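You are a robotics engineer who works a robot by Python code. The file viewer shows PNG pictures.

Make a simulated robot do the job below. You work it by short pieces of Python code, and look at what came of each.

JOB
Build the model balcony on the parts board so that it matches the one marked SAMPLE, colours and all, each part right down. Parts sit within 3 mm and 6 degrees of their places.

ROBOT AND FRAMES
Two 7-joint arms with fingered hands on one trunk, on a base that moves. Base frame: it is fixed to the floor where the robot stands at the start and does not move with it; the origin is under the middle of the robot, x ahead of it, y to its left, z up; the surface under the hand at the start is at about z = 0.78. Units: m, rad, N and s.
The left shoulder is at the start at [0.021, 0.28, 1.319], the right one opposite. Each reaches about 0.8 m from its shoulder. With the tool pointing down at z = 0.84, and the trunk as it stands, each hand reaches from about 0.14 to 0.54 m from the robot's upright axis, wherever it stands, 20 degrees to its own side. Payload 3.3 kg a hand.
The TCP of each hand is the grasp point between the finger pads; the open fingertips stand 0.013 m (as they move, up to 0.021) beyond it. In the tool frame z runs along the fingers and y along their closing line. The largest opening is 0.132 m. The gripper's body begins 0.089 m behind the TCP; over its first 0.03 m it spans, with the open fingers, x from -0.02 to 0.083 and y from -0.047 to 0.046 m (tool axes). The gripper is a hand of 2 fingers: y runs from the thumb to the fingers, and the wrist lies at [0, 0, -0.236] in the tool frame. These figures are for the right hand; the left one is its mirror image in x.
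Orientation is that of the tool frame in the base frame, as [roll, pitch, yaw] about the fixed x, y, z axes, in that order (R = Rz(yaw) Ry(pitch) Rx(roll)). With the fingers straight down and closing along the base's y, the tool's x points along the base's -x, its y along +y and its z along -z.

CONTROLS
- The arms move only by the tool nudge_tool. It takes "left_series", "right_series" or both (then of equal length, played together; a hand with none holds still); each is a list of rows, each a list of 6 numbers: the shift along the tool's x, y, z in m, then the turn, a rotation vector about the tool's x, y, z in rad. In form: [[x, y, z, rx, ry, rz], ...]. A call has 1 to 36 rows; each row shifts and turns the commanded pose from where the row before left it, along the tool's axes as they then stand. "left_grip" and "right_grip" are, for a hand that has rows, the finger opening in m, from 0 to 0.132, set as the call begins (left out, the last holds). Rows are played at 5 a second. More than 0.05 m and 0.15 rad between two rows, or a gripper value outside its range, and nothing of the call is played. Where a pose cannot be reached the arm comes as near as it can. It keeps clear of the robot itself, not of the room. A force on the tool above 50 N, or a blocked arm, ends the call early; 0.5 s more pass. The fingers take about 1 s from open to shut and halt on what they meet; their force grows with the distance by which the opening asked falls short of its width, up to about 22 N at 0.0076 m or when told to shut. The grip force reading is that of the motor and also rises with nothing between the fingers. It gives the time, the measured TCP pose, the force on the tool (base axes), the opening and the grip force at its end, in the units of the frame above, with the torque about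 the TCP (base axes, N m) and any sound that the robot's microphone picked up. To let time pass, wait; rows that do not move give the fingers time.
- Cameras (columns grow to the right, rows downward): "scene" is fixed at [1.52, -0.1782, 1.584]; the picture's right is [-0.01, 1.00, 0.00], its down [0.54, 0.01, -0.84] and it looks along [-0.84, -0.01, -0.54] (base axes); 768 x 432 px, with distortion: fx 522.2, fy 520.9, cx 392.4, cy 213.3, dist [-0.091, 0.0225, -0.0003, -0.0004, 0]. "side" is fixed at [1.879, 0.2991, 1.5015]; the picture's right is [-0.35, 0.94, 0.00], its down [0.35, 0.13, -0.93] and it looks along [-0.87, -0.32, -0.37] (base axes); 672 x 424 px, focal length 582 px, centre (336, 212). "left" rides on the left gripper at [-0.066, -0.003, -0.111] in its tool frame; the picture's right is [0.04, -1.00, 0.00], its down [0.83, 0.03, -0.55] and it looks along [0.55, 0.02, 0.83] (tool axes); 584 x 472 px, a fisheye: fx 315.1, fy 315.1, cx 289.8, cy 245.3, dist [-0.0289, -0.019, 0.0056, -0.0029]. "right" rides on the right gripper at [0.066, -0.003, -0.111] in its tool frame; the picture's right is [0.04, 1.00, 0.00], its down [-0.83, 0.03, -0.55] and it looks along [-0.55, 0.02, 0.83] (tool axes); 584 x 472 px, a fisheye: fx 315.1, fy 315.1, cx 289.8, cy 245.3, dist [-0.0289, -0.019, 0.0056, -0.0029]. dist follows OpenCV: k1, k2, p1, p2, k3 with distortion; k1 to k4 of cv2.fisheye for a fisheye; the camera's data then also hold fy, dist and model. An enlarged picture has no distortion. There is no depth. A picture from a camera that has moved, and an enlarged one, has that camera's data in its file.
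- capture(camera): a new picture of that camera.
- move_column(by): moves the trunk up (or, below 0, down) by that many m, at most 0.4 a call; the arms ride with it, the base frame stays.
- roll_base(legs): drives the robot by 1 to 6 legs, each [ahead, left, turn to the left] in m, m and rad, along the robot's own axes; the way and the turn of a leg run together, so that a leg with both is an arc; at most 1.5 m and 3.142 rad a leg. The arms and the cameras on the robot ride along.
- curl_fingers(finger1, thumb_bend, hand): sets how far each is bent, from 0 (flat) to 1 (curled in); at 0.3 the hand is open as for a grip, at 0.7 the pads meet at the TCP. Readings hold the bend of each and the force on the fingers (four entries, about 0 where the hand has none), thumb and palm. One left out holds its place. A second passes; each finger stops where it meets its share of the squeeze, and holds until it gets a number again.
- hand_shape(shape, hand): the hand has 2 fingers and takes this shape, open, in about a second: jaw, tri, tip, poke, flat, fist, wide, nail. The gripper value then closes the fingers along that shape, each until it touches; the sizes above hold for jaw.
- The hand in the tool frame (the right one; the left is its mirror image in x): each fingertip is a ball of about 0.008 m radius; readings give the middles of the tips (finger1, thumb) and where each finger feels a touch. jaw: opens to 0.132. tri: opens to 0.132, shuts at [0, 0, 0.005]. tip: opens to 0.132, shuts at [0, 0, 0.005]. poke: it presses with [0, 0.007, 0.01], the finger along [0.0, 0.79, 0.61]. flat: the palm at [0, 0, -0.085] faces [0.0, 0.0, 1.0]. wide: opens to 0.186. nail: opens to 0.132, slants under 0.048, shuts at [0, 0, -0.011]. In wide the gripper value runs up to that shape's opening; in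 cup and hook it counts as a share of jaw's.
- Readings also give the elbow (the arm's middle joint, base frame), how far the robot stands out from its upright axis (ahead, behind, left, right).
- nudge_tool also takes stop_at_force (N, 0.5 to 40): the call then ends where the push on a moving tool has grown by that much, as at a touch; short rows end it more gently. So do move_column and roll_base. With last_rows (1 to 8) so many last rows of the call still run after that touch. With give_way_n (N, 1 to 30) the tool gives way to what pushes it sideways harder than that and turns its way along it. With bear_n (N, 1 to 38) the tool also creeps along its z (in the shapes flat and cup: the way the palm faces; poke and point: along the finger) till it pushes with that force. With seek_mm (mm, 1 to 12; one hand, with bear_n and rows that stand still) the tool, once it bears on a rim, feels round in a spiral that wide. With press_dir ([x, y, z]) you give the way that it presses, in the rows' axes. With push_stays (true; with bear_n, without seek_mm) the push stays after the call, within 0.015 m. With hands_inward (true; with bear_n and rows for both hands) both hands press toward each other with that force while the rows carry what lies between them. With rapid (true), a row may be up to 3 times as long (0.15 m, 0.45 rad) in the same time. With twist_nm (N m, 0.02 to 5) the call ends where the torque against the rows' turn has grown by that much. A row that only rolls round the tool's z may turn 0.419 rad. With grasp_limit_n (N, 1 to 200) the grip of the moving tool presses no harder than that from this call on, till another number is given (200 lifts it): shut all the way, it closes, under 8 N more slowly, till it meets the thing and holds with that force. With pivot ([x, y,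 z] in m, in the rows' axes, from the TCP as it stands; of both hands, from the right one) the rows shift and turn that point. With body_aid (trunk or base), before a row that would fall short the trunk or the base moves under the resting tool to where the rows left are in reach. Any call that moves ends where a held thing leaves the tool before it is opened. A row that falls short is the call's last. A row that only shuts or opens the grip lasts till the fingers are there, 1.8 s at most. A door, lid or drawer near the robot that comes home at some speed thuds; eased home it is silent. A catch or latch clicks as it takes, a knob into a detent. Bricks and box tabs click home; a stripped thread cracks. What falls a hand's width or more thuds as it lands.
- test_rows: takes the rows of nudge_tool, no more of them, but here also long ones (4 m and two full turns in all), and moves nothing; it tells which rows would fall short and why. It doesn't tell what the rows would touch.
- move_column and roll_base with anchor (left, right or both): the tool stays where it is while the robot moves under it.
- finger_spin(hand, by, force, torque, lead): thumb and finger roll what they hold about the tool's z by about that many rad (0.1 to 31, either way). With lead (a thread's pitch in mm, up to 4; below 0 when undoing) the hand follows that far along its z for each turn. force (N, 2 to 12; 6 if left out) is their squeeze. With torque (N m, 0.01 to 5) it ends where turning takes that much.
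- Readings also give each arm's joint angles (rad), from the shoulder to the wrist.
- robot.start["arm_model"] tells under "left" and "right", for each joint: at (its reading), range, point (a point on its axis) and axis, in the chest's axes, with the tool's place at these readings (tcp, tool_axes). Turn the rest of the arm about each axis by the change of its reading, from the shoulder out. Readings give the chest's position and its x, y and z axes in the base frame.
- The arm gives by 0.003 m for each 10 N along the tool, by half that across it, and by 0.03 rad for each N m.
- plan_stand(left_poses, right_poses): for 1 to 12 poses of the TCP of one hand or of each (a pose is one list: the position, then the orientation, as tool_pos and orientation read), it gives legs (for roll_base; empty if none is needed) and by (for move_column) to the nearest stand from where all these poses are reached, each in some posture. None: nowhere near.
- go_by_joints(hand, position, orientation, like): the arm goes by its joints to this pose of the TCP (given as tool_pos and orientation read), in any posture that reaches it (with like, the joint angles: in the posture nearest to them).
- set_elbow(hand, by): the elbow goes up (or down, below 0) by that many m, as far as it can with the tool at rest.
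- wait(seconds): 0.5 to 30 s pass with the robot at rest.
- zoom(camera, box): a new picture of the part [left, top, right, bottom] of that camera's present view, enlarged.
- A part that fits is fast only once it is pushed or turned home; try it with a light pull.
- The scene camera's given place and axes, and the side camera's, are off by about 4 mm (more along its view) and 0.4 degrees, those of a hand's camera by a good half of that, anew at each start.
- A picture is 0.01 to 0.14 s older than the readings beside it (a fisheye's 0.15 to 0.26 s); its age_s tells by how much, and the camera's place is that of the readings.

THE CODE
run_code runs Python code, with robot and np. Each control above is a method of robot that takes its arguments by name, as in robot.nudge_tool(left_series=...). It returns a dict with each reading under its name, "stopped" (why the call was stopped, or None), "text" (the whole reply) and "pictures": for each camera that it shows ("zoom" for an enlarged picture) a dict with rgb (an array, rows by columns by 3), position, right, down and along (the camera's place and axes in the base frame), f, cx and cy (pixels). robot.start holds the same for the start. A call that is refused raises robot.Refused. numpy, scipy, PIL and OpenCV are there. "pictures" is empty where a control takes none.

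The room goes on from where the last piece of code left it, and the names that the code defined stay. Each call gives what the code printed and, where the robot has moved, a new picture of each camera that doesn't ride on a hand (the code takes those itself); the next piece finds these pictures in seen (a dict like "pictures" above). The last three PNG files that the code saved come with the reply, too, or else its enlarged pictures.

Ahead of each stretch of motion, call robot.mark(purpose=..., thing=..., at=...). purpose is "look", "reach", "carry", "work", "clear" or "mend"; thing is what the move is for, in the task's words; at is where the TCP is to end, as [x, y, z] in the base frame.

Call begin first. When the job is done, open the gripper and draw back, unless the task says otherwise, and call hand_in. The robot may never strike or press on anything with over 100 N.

Request:
begin()

```text
The code runs in /workdir/runs/start0.
clock: 0.0
left_tool_pos: [0.4036, 0.0681, 1.1686]
left_orientation: [3.14, -0.004, 3.14]
left_ft_force: [0.1, -0.6, -0.1]
left_torque: [-0.01, -0.01, -0.01]
left_gripper_width: 0.1318
left_grasp_force: 0.0
left_shape: jaw
left_bend: [0.3, 0.3]
left_finger forces: [0.1, 0.0, 0.1, 0.0, 0.0, 0.0]
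left_fingertips: [[0.0002, 0.0741, 0.0048], [-0.0001, -0.0746, 0.0063]]
left_joint angles: [2.276, -0.075, -2.079, 1.386, -1.148, 0.784, -1.691]
left_elbow: [0.2494, 0.2371, 1.4929]
right_tool_pos: [0.3579, -0.3075, 1.1034]
right_orientation: [3.141, -0.001, 3.141]
right_ft_force: [-0.3, -0.4, 0.2]
right_torque: [0.01, 0.02, 0.0]
right_gripper_width: 0.1318
right_grasp_force: 0.0
right_shape: jaw
right_bend: [0.3, 0.3]
right_finger forces: [0.1, 0.0, 0.0, 0.1, 0.1, 0.0]
right_fingertips: [[-0.0001, 0.074, 0.0049], [0.0001, -0.0747, 0.0046]]
right_joint angles: [2.079, 0.775, -1.894, 1.99, -1.461, 0.335, 1.176]
right_elbow: [0.2237, -0.4674, 1.4188]
trunk travel left (down, up): [-0.6, 0.161]
robot x, y, heading: [0.0007, 0.0014, 0.001]
stands out: [0.495, 0.28, 0.337, 0.534]
chest position: [0.0059, -0.0015, 1.3185]
chest axes: [[1.0, 0.0, -0.0087], [0.0, 1.0, 0.0014], [0.0087, -0.0014, 1.0]]
at 0 s; pictures: scene, side
```

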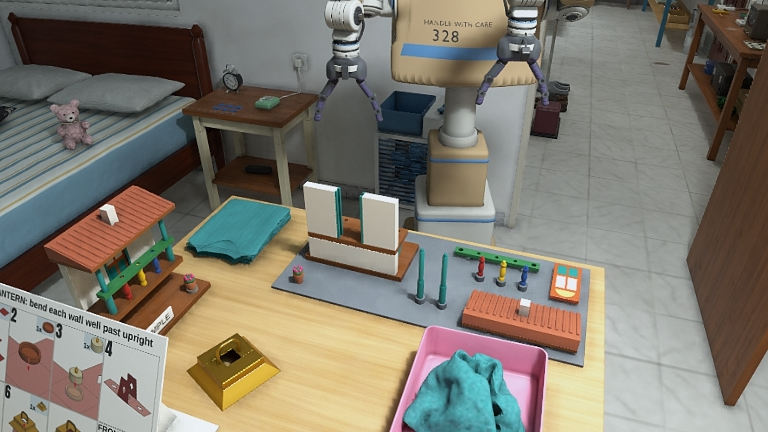

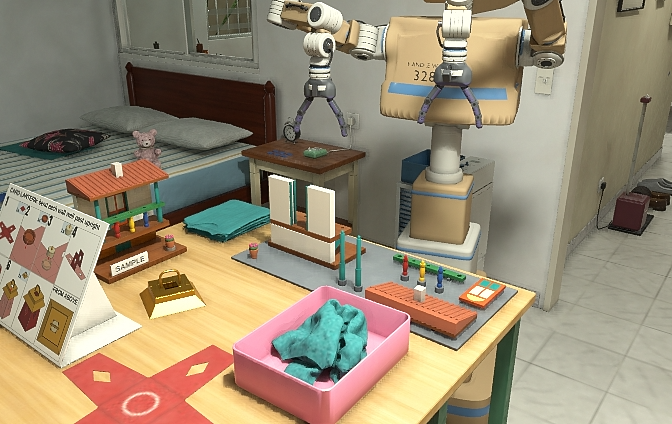

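```python
from PIL import Image
import cv2
def save(p,name):
    Image.fromarray(p['rgb']).save(name)
r=robot.zoom(camera='scene',box=[30,170,230,350]); save(r['pictures']['zoom'],'a.png'); print({k:v for k,v in r['pictures']['zoom'].items() if k!='rgb'}, r['pictures']['zoom']['rgb'].shape)
r=robot.zoom(camera='scene',box=[270,170,450,320]); save(r['pictures']['zoom'],'b.png')
r=robot.zoom(camera='scene',box=[400,230,600,370]); save(r['pictures']['zoom'],'c.png')
print(robot.start.keys())
print(robot.start['arm_model'])
```

```text
{'position': array([ 1.52  , -0.1782,  1.584 ]), 'right': array([-0.015 ,  0.9999,  0.    ]), 'down': array([ 0.5368,  0.0081, -0.8436]), 'along': array([-0.8436, -0.0127, -0.5369]), 'f': 1202.4, 'cx': 968.4, 'cy': 104.0, 'age_s': 0.019} (435, 768, 3)
dict_keys(['stopped', 'text', 'clock', 'left_tool_pos', 'left_orientation', 'left_ft_force', 'left_torque', 'left_gripper_width', 'left_grasp_force', 'left_shape', 'left_bend', 'left_finger forces', 'left_fingertips', 'left_joint angles', 'left_elbow', 'right_tool_pos', 'right_orientation', 'right_ft_force', 'right_torque', 'right_gripper_width', 'right_grasp_force', 'right_shape', 'right_bend', 'right_finger forces', 'right_fingertips', 'right_joint angles', 'right_elbow', 'trunk travel left (down, up)', 'robot x, y, heading', 'stands out', 'chest position', 'chest axes', 'pictures', 'arm_model'])
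{'left': {'at': [2.27608, -0.07557, -2.07886, 1.38666, -1.14808, 0.78383, -1.69192], 'range': [[-1.15192, 2.96706], [-0.40143, 2.56563], [-2.56563, 2.56563], [0.03491, 2.51327], [-1.46608, 1.46608], [-2.00713, 2.00713], [-3.00197, 3.00197]], 'point': [[0.0151, 0.216, 0.0006], [0.0151, 0.2821, 0.0006], [0.0812, 0.2756, 0.0573], [0.243, 0.2357, 0.178], [0.342, 0.0657, 0.1418], [0.3922, 0.0717, 0.0922], [0.3928, 0.0716, 0.0372]], 'axis': [[0.0, -1.0, 0.0014], [-0.6511, 0.0011, 0.759], [-0.7568, 0.0745, -0.6494], [0.5968, 0.4841, -0.6399], [-0.6951, -0.0864, -0.7137], [-0.1208, 0.9927, -0.0026], [-0.011, 0.0013, 0.9999]], 'slides': [False, False, False, False, False, False, False], 'tcp': [0.3948, 0.0714, -0.1441], 'tool_axes': [[-0.9999, 0.0, -0.011], [0.0, 1.0, -0.0013], [0.011, -0.0013, -0.9999]]}, 'right': {'at': [2.07781, 0.77475, -1.89403, 1.99037, -1.46136, 0.33423, 1.17688], 'range': [[-1.15192, 2.96706], [-0.40143, 2.56563], [-2.56563, 2.56563], [0.03491, 2.51327], [-1.46608, 1.46608], [-2.00713, 2.00713], [-3.00197, 3.00197]], 'point': [[0.0151, -0.2123, 0.0012], [0.0151, -0.2784, 0.0013], [0.0695, -0.3394, 0.0319], [0.2174, -0.4627, 0.1047], [0.3244, -0.294, 0.0944], [0.3466, -0.3031, 0.0278], [0.3472, -0.3033, -0.0272]], 'axis': [[0.0, -1.0, 0.0014], [0.4889, -0.0012, -0.8723], [0.6234, -0.699, 0.3504], [-0.2698, 0.2283, 0.9355], [0.8683, -0.3623, 0.3388], [0.3844, 0.9232, 0.0022], [0.0114, -0.0023, -0.9999]], 'slides': [False, False, False, False, False, False, False], 'tcp': [0.3493, -0.3037, -0.2086], 'tool_axes': [[-0.9999, 0.0006, -0.0114], [0.0006, 1.0, -0.0023], [0.0114, -0.0023, -0.9999]]}}
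at 0 s; pictures: a.png, b.png, c.png
```

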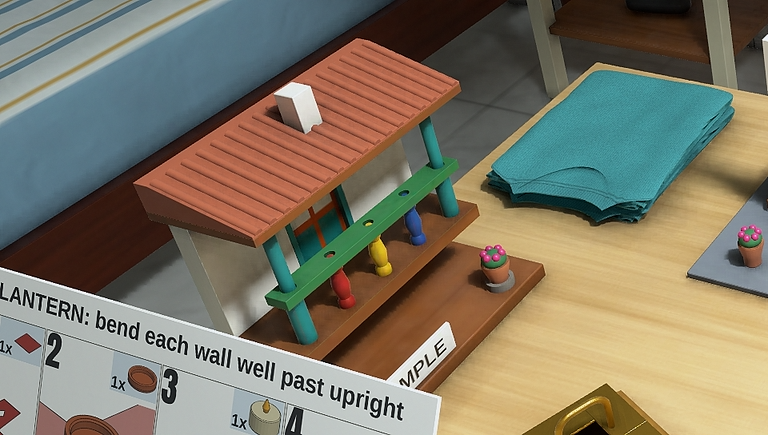

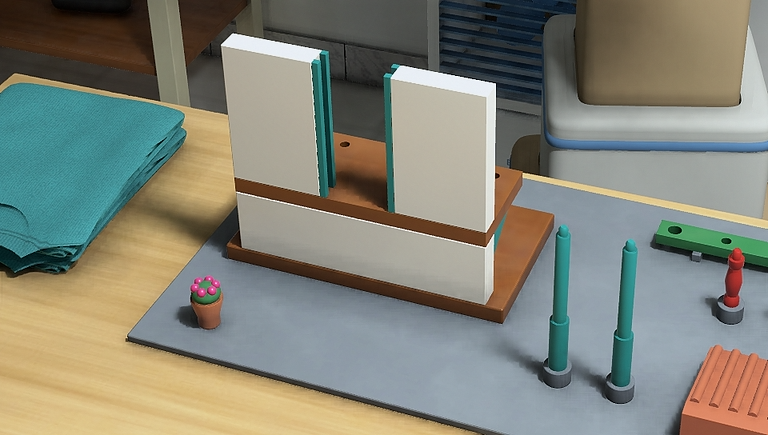

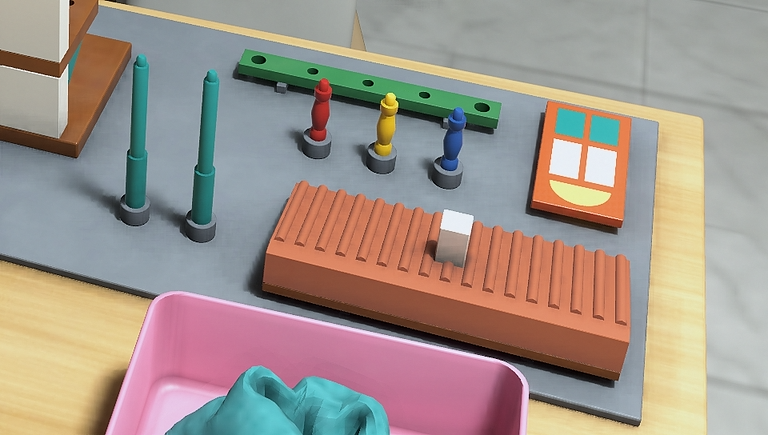

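```python
r=robot.zoom(camera='side',box=[55,150,200,290]); save(r['pictures']['zoom'],'a.png')
r=robot.zoom(camera='side',box=[230,165,380,300]); save(r['pictures']['zoom'],'b.png')
r=robot.zoom(camera='side',box=[350,235,530,350]); save(r['pictures']['zoom'],'c.png')
```

```text
at 0 s; pictures: a.png, b.png, c.png
```

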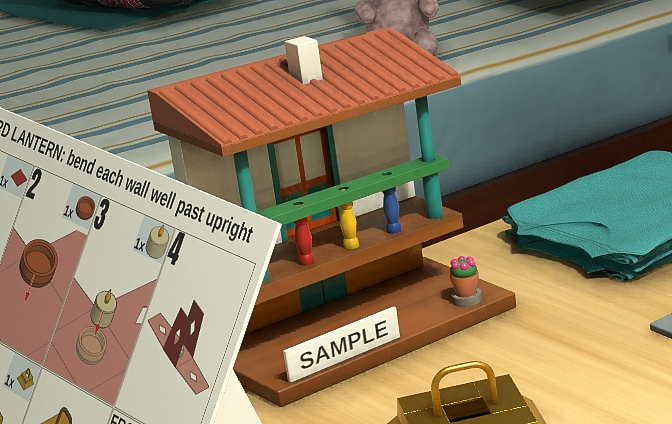

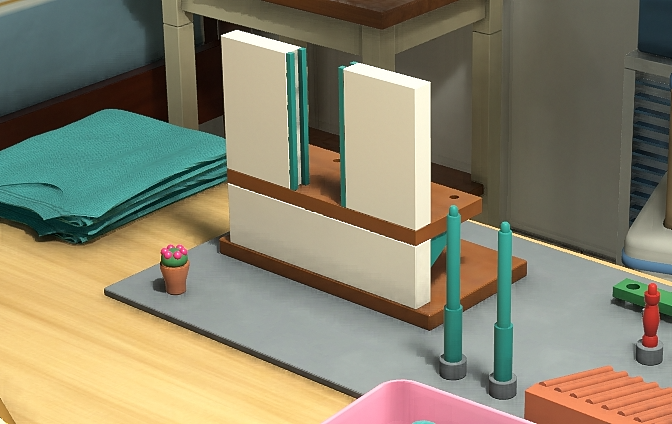

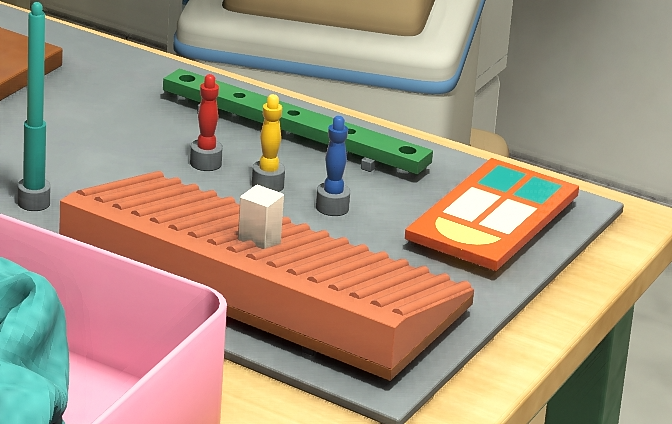

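```python
r=robot.capture(camera='left'); L0=r['pictures']['left']; save(L0,'a.png');print({k:v for k,v in L0.items() if k!='rgb'})
r=robot.capture(camera='right'); R0=r['pictures']['right']; save(R0,'b.png');print({k:v for k,v in R0.items() if k!='rgb'})
```

```text
{'position': array([0.4689, 0.0654, 1.2803]), 'right': array([-4.070e-02, -9.992e-01, -2.000e-04]), 'down': array([-0.8318,  0.0338,  0.5541]), 'along': array([-0.5537,  0.0227, -0.8325]), 'f': 315.1, 'cx': 289.8, 'cy': 245.3, 'fy': 315.1, 'dist': array([-0.0289, -0.019 ,  0.0056, -0.0029]), 'model': 'fisheye', 'age_s': 0.189}
{'position': array([ 0.2913, -0.31  ,  1.2155]), 'right': array([-0.0406,  0.9992,  0.    ]), 'down': array([0.8333, 0.0338, 0.5519]), 'along': array([ 0.5514,  0.0225, -0.8339]), 'f': 315.1, 'cx': 289.8, 'cy': 245.3, 'fy': 315.1, 'dist': array([-0.0289, -0.019 ,  0.0056, -0.0029]), 'model': 'fisheye', 'age_s': 0.228}
at 0 s; pictures: a.png, b.png
```

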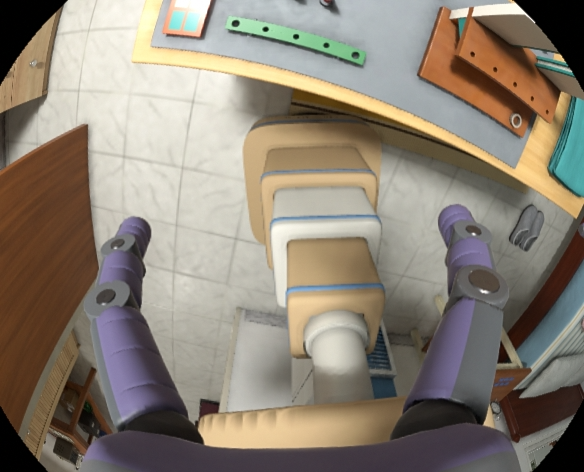

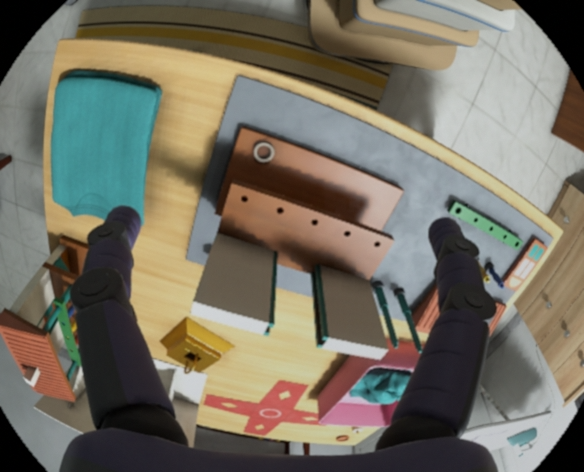

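```python
def Z(cam,box,name=None):
    p=robot.zoom(camera=cam,box=box)['pictures']['zoom']
    if name: save(p,name)
    return p
a=Z('side',[85,175,175,250],'a.png')
b=Z('scene',[80,225,205,320],'b.png')
c=Z('right',[0,230,130,410],'c.png')
for p in (a,b,c): print({k:v for k,v in p.items() if k!='rgb'},p['rgb'].shape)
```

```text
{'position': array([1.879 , 0.2991, 1.5015]), 'right': array([-0.3485,  0.9373,  0.    ]), 'down': array([ 0.3451,  0.1283, -0.9297]), 'along': array([-0.8715, -0.324 , -0.3682]), 'f': 3292.9, 'cx': 1500.6, 'cy': 209.2, 'age_s': 0.038} (424, 672, 3)
{'position': array([ 1.52  , -0.1782,  1.584 ]), 'right': array([-0.015 ,  0.9999,  0.    ]), 'down': array([ 0.5368,  0.0081, -0.8436]), 'along': array([-0.8436, -0.0127, -0.5369]), 'f': 2297.2, 'cx': 1512.2, 'cy': -52.5, 'age_s': 0.019} (435, 768, 3)
{'position': array([ 0.2913, -0.31  ,  1.2155]), 'right': array([-0.0406,  0.9992,  0.    ]), 'down': array([0.8333, 0.0338, 0.5519]), 'along': array([ 0.5514,  0.0225, -0.8339]), 'f': 263.1, 'cx': 564.0, 'cy': 19.6, 'age_s': 0.228} (584, 584, 3)
at 0 s; pictures: a.png, b.png, c.png
```

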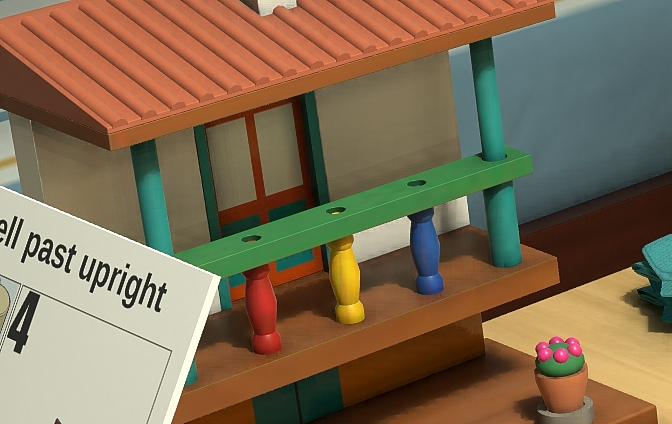

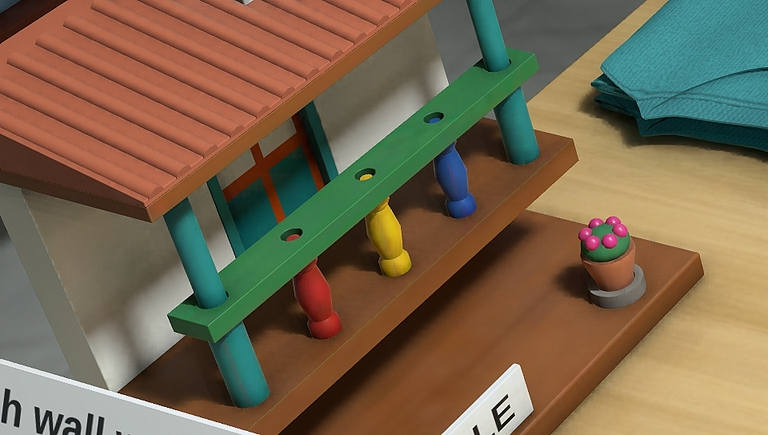

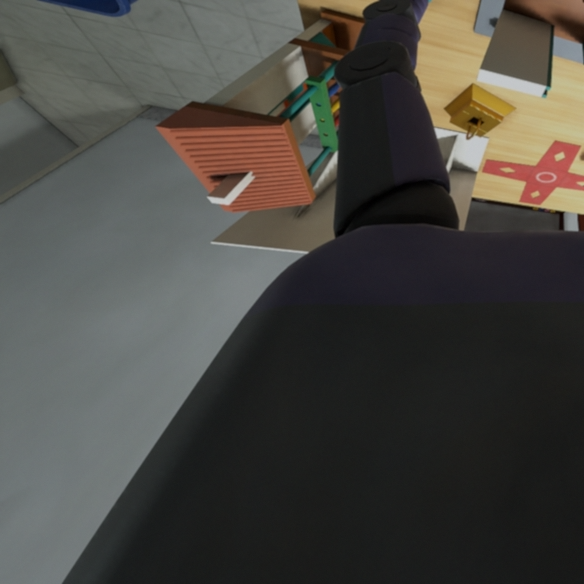

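```python
RZ1=Z('right',[200,110,410,320],'a.png')
LZ1=Z('left',[410,0,584,150],'b.png')
LZ2=Z('left',[150,0,380,90],'c.png')
for p in (RZ1,LZ1,LZ2): print({k:v for k,v in p.items() if k!='rgb'},p['rgb'].shape)
```

```text
{'position': array([ 0.2913, -0.31  ,  1.2155]), 'right': array([-0.0406,  0.9992,  0.    ]), 'down': array([0.8333, 0.0338, 0.5519]), 'along': array([ 0.5514,  0.0225, -0.8339]), 'f': 775.7, 'cx': 245.5, 'cy': 382.8, 'age_s': 0.228} (584, 584, 3)
{'position': array([0.4689, 0.0654, 1.2803]), 'right': array([-4.070e-02, -9.992e-01, -2.000e-04]), 'down': array([-0.8318,  0.0338,  0.5541]), 'along': array([-0.5537,  0.0227, -0.8325]), 'f': 322.2, 'cx': -107.1, 'cy': 690.7, 'age_s': 0.189} (584, 584, 3)
{'position': array([0.4689, 0.0654, 1.2803]), 'right': array([-4.070e-02, -9.992e-01, -2.000e-04]), 'down': array([-0.8318,  0.0338,  0.5541]), 'along': array([-0.5537,  0.0227, -0.8325]), 'f': 550.2, 'cx': 365.5, 'cy': 762.2, 'age_s': 0.189} (584, 584, 3)
at 0 s; pictures: a.png, b.png, c.png
```

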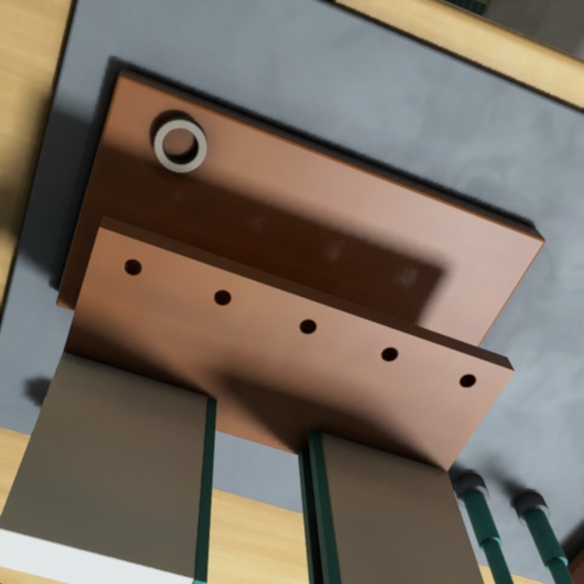

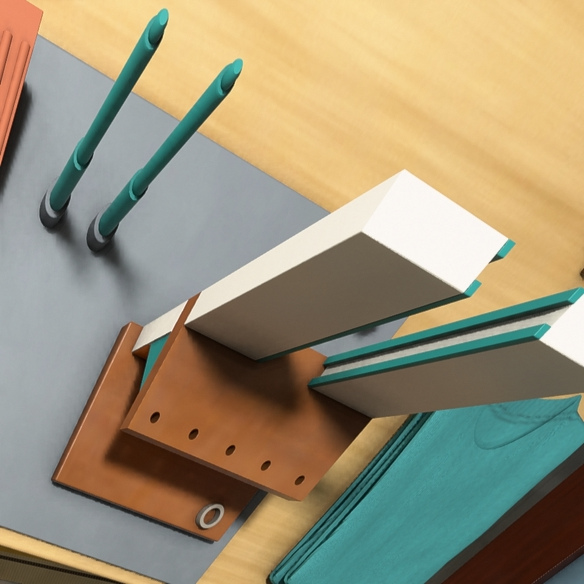

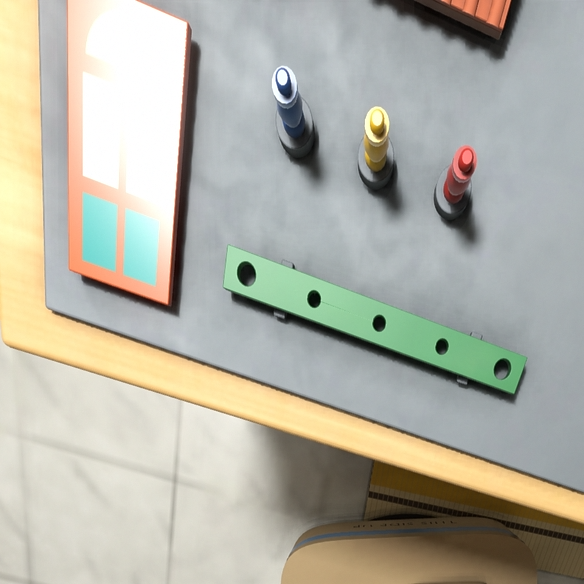

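```python
SZ1=Z('scene',[295,175,425,285],'a.png')
DZ1=Z('side',[260,168,375,285],'b.png')
RZ2=Z('right',[185,220,400,365],'c.png')
for p in (SZ1,DZ1,RZ2): print({k:v for k,v in p.items() if k in('f','cx','cy')},p['rgb'].shape)
```

```text
{'f': 2051.8, 'cx': 512.0, 'cy': 151.4} (435, 768, 3)
{'f': 2110.8, 'cx': 403.0, 'cy': 159.5} (424, 672, 3)
{'f': 772.1, 'cx': 283.7, 'cy': 161.4} (584, 584, 3)
at 0 s; pictures: a.png, b.png, c.png
```

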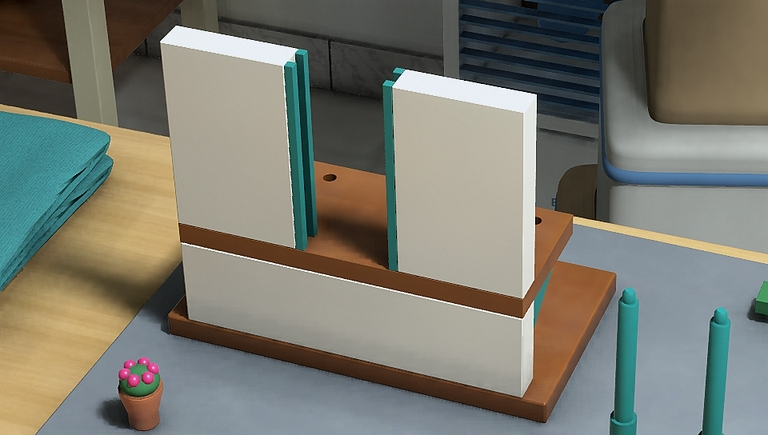

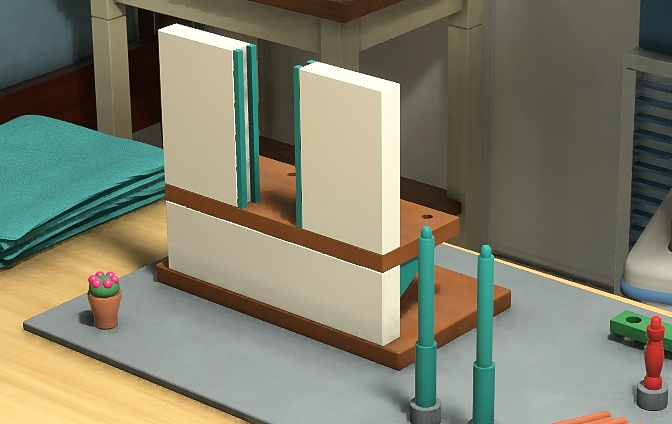

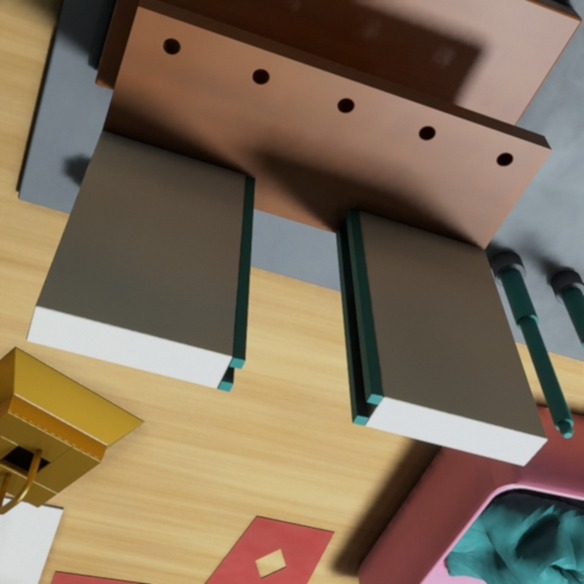

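```python
from scipy.spatial.transform import Rotation as Rot
from scipy.optimize import least_squares
np.set_printoptions(precision=4,suppress=True,linewidth=160)
def camR(p):
    M=np.array([p['right'],p['down'],p['along']],float).T
    U,_,Vt=np.linalg.svd(M); return U@Vt
def ray(p,uv):
    d=camR(p)@np.array([(uv[0]-p['cx'])/p['f'],(uv[1]-p['cy'])/p['f'],1.0]); return np.array(p['position']),d/np.linalg.norm(d)
def proj(p,X):
    q=(np.asarray(X)-p['position'])@camR(p)
    return np.stack([q[...,0]/q[...,2]*p['f']+p['cx'],q[...,1]/q[...,2]*p['f']+p['cy']],-1)
def tri(obs):
    A=np.zeros((3,3));b=np.zeros(3)
    for p,uv in obs:
        o,d=ray(p,uv);M=np.eye(3)-np.outer(d,d);A+=M;b+=M@o
    X=np.linalg.solve(A,b)
    return X,[round(float(np.linalg.norm(np.cross(X-ray(p,uv)[0],ray(p,uv)[1])))*1000,1) for p,uv in obs]
def onz(p,uv,z):
    o,d=ray(p,uv); return o+d*(z-o[2])/d[2]
F={'A':[(SZ1,(161,43)),(DZ1,(158,29)),(RZ2,(27,340))],
'B':[(SZ1,(177,26)),(DZ1,(176,24)),(RZ2,(35,306))],
'C':[(SZ1,(524,113)),(DZ1,(381,91)),(RZ2,(526,465)),(LZ1,(405,170))],
'D':[(SZ1,(537,95)),(DZ1,(400,84)),(RZ2,(547,439)),(LZ1,(362,231))],
'E':[(SZ1,(573,214)),(DZ1,(459,216)),(RZ1,(514,369)),(LZ1,(126,429))],
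'F':[(SZ1,(616,272)),(DZ1,(511,290)),(RZ1,(545,240)),(LZ1,(55,481))],
'H5':[(SZ1,(537,220)),(DZ1,(427.5,216.5)),(RZ1,(467.5,381)),(LZ1,(155,417))],
'H2':[(SZ1,(329.5,177.5)),(DZ1,(292,174)),(RZ1,(222.5,297.5)),(LZ1,(266,465.5))],
'H1':[(RZ1,(133,267)),(LZ1,(300,480))],
'H3':[(RZ1,(308,326.5)),(LZ1,(230.5,450))],
'H4':[(RZ1,(389.5,354.5)),(LZ1,(193.5,434))],
'ring':[(RZ1,(180.5,146)),(LZ1,(210.5,516))],
'P1':[(SZ1,(629,290)),(DZ1,(426.5,227)),(RZ2,(567,434)),(LZ1,(238,63))],
'P2':[(SZ1,(721,309)),(DZ1,(486,246)),(LZ1,(164,13))],
}
for k,o in F.items(): print(k,*tri(o))
```

```text
A [ 0.5145 -0.3983  1.0088] [8.2, 8.0, 1.1]
B [ 0.4961 -0.3923  1.0089] [8.8, 8.4, 1.0]
C [ 0.5844 -0.1915  1.0075] [7.3, 7.2, 0.7, 1.1]
D [ 0.5662 -0.185   1.0074] [7.8, 6.5, 1.8, 1.3]
E [ 0.4979 -0.1626  0.8826] [8.0, 7.1, 2.1, 2.2]
F [ 0.4568 -0.1337  0.8097] [8.4, 7.5, 1.8, 1.4]
H5 [ 0.5058 -0.1851  0.8831] [8.7, 7.4, 2.0, 0.9]
H2 [ 0.4627 -0.3131  0.8835] [8.6, 8.2, 1.0, 1.4]
H1 [ 0.4488 -0.3563  0.8813] [0.4, 0.4]
H3 [ 0.4774 -0.2713  0.8809] [0.6, 0.6]
H4 [ 0.4918 -0.2287  0.8808] [0.7, 0.7]
ring [ 0.4108 -0.3383  0.8144] [0.8, 0.8]
P1 [ 0.6514 -0.1347  0.9397] [6.9, 5.9, 1.9, 1.6]
P2 [ 0.6675 -0.0869  0.9406] [6.0, 6.5, 1.4]
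at 0 s; pictures: none, as the robot has not moved
```

```python
SZ2=Z('scene',[445,238,573,310],'a.png')
DZ2=Z('side',[388,245,510,315],'b.png')
SZ3=Z('scene',[455,275,595,360],'c.png')
for p in (SZ2,DZ2,SZ3): print({k:v for k,v in p.items() if k in('f','cx','cy')},p['rgb'].shape)
```

```text
{'f': 3071.8, 'cx': -309.9, 'cy': -144.8} (435, 768, 3)
{'f': 3208.3, 'cx': -286.4, 'cy': -162.6} (424, 672, 3)
{'f': 2575.5, 'cx': -281.2, 'cy': -306.1} (435, 768, 3)
at 0 s; pictures: a.png, b.png, c.png
```

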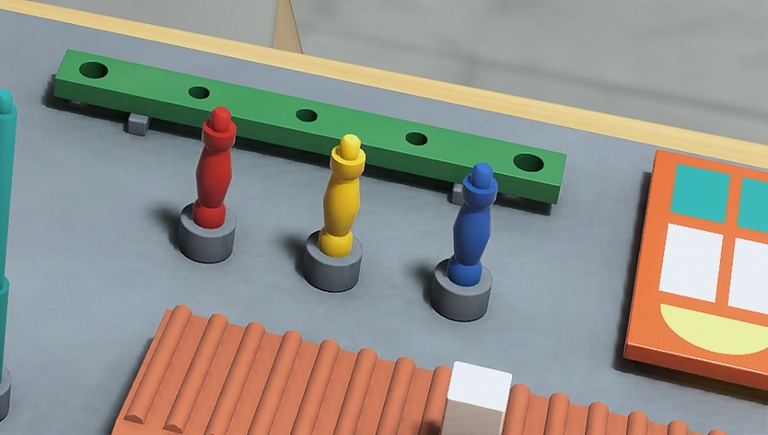

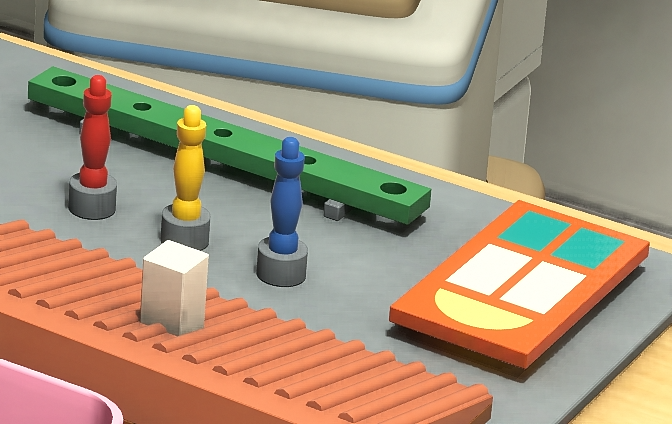

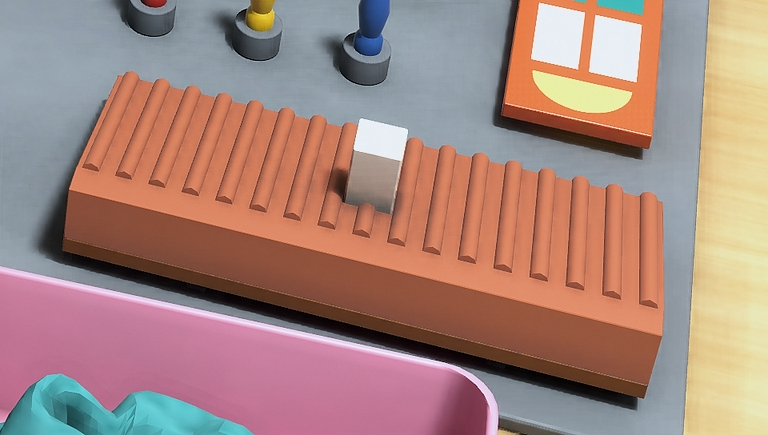

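```python
DZ3=Z('side',[360,270,485,348],'a.png')
SZ4=Z('scene',[370,243,498,315],'b.png')
DZ4=Z('side',[295,228,407,298],'c.png')
for p in (DZ3,SZ4,DZ4): print({k:v for k,v in p.items() if k in('f','cx','cy')},p['rgb'].shape)
```

```text
{'f': 3131.3, 'cx': -129.0, 'cy': -309.5} (424, 672, 3)
{'f': 3113.5, 'cx': 133.7, 'cy': -177.5} (435, 768, 3)
{'f': 3494.8, 'cx': 246.0, 'cy': -94.0} (424, 672, 3)
at 0 s; pictures: a.png, b.png, c.png
```

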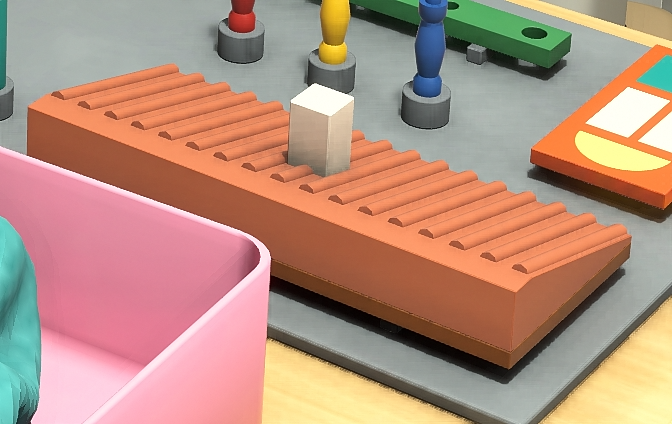

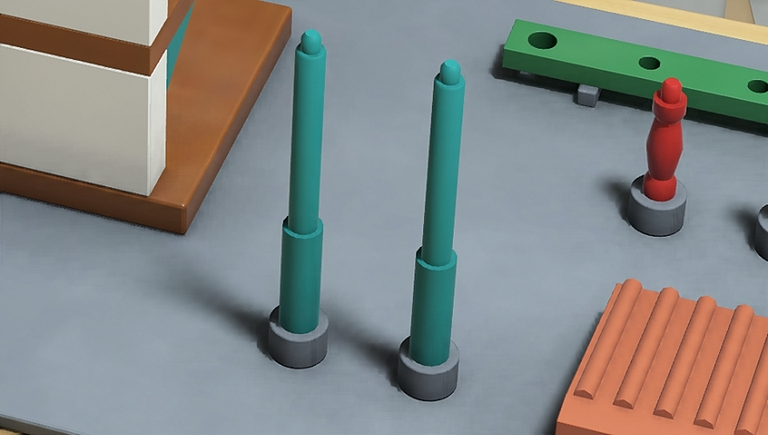

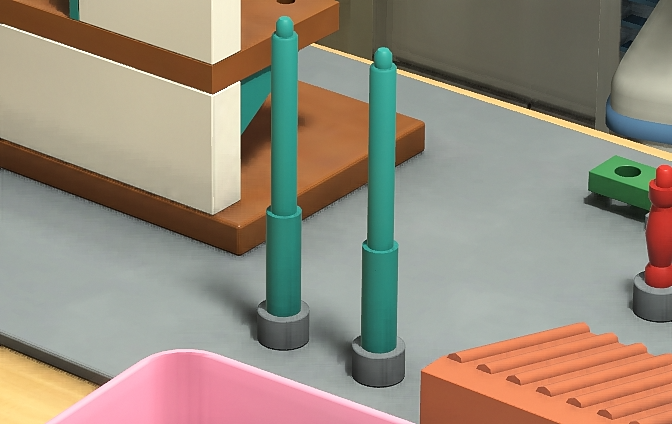

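```python
SZ5=Z('scene',[505,248,633,320],'a.png')
SZ6=Z('scene',[235,235,363,307],'b.png')
RZ3=Z('right',[410,190,560,340],'c.png')
for p in (SZ5,SZ6,RZ3): print({k:v for k,v in p.items() if k in('f','cx','cy')},p['rgb'].shape)
```

```text
{'f': 3011.1, 'cx': -652.4, 'cy': -199.1} (435, 768, 3)
{'f': 3092.5, 'cx': 942.2, 'cy': -128.1} (435, 768, 3)
{'f': 646.8, 'cx': -261.4, 'cy': 226.7} (584, 584, 3)
at 0 s; pictures: a.png, b.png, c.png
```

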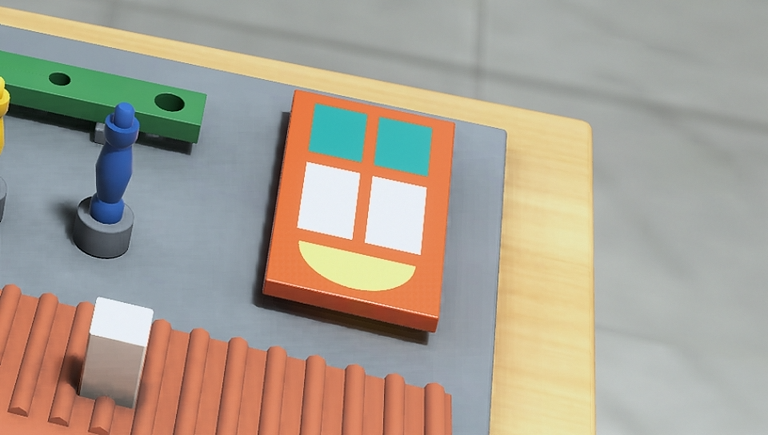

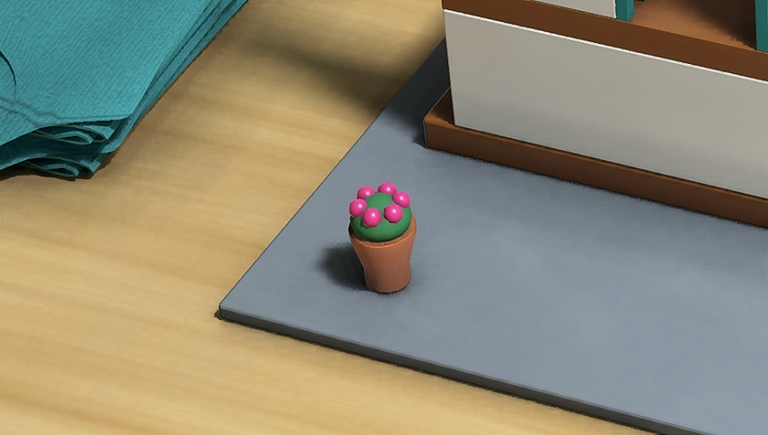

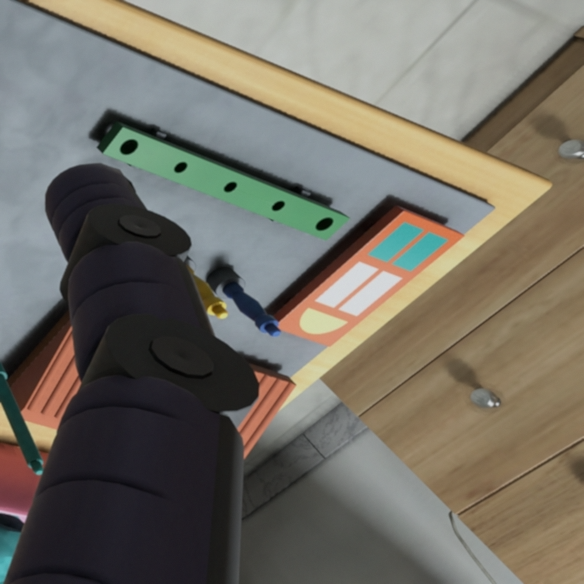

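```python
S=robot.start
def toolR(o): return Rot.from_euler('xyz',o).as_matrix()
tips={}
for h in('left','right'):
    R=toolR(S[h+'_orientation']);P=np.array(S[h+'_tool_pos'])
    tips[h]=[P+R@np.array(t) for t in S[h+'_fingertips']]
print(tips)
TS1=Z('scene',[290,70,418,142]);TS2=Z('scene',[450,55,578,127])
TD1=Z('side',[265,85,377,155]);TD2=Z('side',[395,80,507,150])
def over(p,pts,col=(255,255,0),r=3,img=None):
    im=(p['rgb'] if img is None else img).copy()
    for X in pts:
        u=proj(p,X)
        if np.all(np.abs(u)<5000): cv2.circle(im,(int(round(u[0])),int(round(u[1]))),r,col,1)
    return im
Image.fromarray(np.vstack([over(TS1,tips['right']),over(TS2,tips['left'])])).save('a.png')
Image.fromarray(np.vstack([over(TD1,tips['right']),over(TD2,tips['left'])])).save('b.png')
for p,h in((TS1,'right'),(TS2,'left'),(TD1,'right'),(TD2,'left')): print(proj(p,np.array(tips[h])))
```

```text
{'left': [array([0.4035, 0.1422, 1.1639]), array([ 0.4036, -0.0065,  1.1622])], 'right': [array([ 0.358 , -0.2335,  1.0985]), array([ 0.3578, -0.3822,  1.0988])]}
[[519.5085 324.4156]
 [150.0601 321.4667]]
[[544.8982 307.6463]
 [156.4951 309.9139]]
[[491.4294 299.9964]
 [202.3524 273.2781]]
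[[524.2215 278.5556]
 [173.1751 254.8259]]
at 0 s; pictures: a.png, b.png
```

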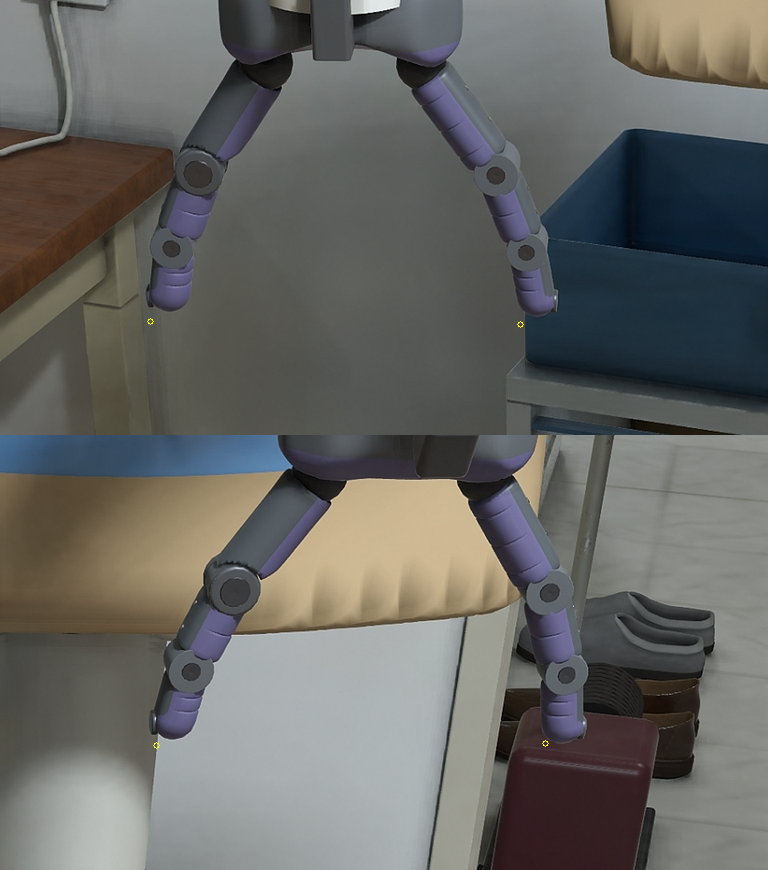

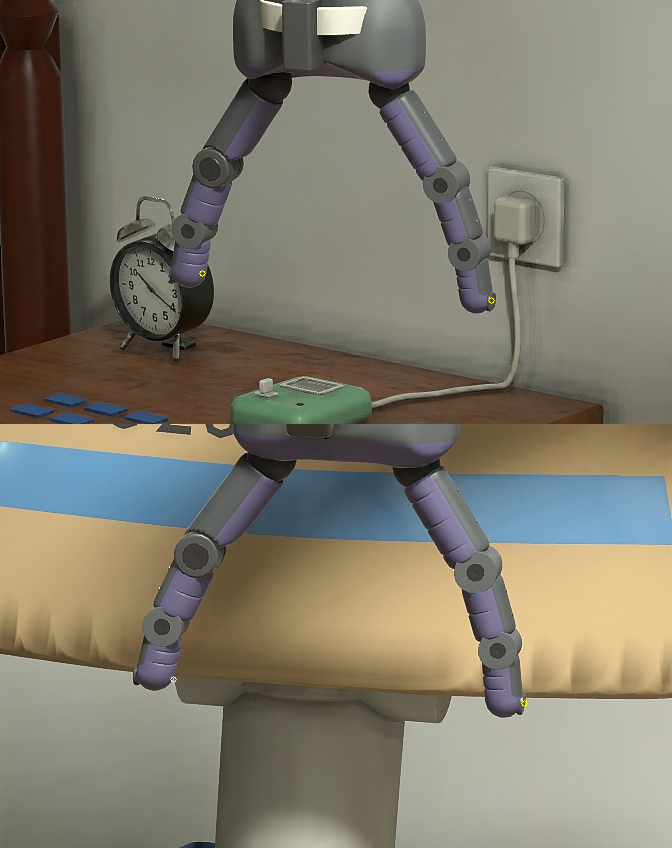

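```python
for p,c in ((SZ1,'scene'),(SZ2,'scene'),(SZ3,'scene'),(SZ4,'scene'),(SZ5,'scene'),(SZ6,'scene'),(TS1,'scene'),(TS2,'scene'),(DZ1,'side'),(DZ2,'side'),(DZ3,'side'),(DZ4,'side'),(TD1,'side'),(TD2,'side'),(RZ1,'right'),(RZ2,'right'),(RZ3,'right'),(LZ1,'left'),(LZ2,'left')): p['cam']=c
F.update({
'P1':[(SZ4,(311,39)),(DZ4,(285,24)),(RZ2,(566,431)),(LZ1,(234,68))],
'P2':[(SZ4,(450,69)),(DZ4,(384,55)),(LZ1,(161,19))],
'rh1':[(SZ2,(93.5,70)),(DZ2,(63.5,81)),(RZ3,(129,147)),(LZ2,(502,369))],
'rh2':[(SZ2,(199,92.5)),(DZ2,(142,106.5)),(RZ3,(180.5,167.5)),(LZ2,(442,346.5))],
'rh3':[(SZ2,(306.5,115.5)),(DZ2,(223,132.5)),(RZ3,(230.5,187)),(LZ2,(379,323))],
'rh4':[(SZ2,(416,138.5)),(RZ3,(278.5,206)),(LZ2,(314,298.5))],
'rh5':[(SZ2,(528.5,162.5)),(DZ2,(393.5,188.5)),(RZ3,(324,224)),(LZ2,(246.5,273))],
'bR':[(SZ2,(220.5,116)),(DZ2,(98,83)),(LZ2,(466,155))],
'bY':[(SZ2,(350.5,144)),(DZ2,(192,113)),(LZ2,(377,117))],
'bB':[(SZ2,(482,173)),(DZ2,(290.5,145)),(LZ2,(283,77)),(RZ3,(276,331))],
'd1':[(SZ5,(295,89)),(DZ2,(520,200)),(LZ2,(169,303)),(RZ3,(402,207))],
'd2':[(SZ5,(455,123)),(DZ2,(649,239)),(LZ2,(68,268)),(RZ3,(463,234))],
'd3':[(SZ5,(438,318)),(DZ2,(527,354)),(RZ3,(328,346))],
'd4':[(SZ5,(264,279)),(DZ2,(389,306)),(LZ2,(188,23))],
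'c1':[(SZ2,(455,361)),(DZ3,(315,83))],
'c2':[(SZ2,(511,373)),(DZ3,(353,97))],
'c3':[(SZ2,(505,411)),(DZ3,(329,115))],
'c4':[(SZ2,(446,398)),(DZ3,(290,100))],
'rf_bl':[(SZ3,(645,397)),(DZ3,(511,368))],
'rf_tl':[(SZ3,(662,334)),(DZ3,(516,292))],
'rf_tr':[(SZ3,(70,188)),(DZ3,(28,106))],
'brd':[(SZ6,(221,306)),(DZ1,(24,322)),(RZ2,(19,191))],
'tR0':[(TS1,(536,297)),(TD1,(475,297))],'tR1':[(TS1,(171,292)),(TD1,(188,271))],
'tL0':[(TS2,(563,288)),(TD2,(503,276))],'tL1':[(TS2,(176,286)),(TD2,(154,249))],
})
def montage(items,name,half=14,k=5,cols=8):
    tiles=[]
    for lab,p,uv in items:
        s=2*half*k
        M=np.array([[k,0,s/2-k*uv[0]],[0,k,s/2-k*uv[1]]],float)
        t=cv2.warpAffine(p['rgb'],M,(s,s),flags=cv2.INTER_CUBIC)
        c=s//2
        for a,b in(((c-12,c),(c-3,c)),((c+3,c),(c+12,c)),((c,c-12),(c,c-3)),((c,c+3),(c,c+12))): cv2.line(t,a,b,(255,0,255),1)
        cv2.putText(t,lab,(2,11),cv2.FONT_HERSHEY_SIMPLEX,0.4,(255,255,0),1)
        cv2.rectangle(t,(0,0),(s-1,s-1),(0,0,0),1)
        tiles.append(t)
    while len(tiles)%cols: tiles.append(np.zeros_like(tiles[0]))
    Image.fromarray(np.vstack([np.hstack(tiles[i:i+cols]) for i in range(0,len(tiles),cols)])).save(name)
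it=[(k+' '+p['cam'],p,uv) for k,o in F.items() for p,uv in o]
print(len(it))
montage(it[:48],'a.png');montage(it[48:96],'b.png');montage(it[96:],'c.png',half=28,k=3,cols=6)
```

```text
113
at 0 s; pictures: a.png, b.png, c.png
```

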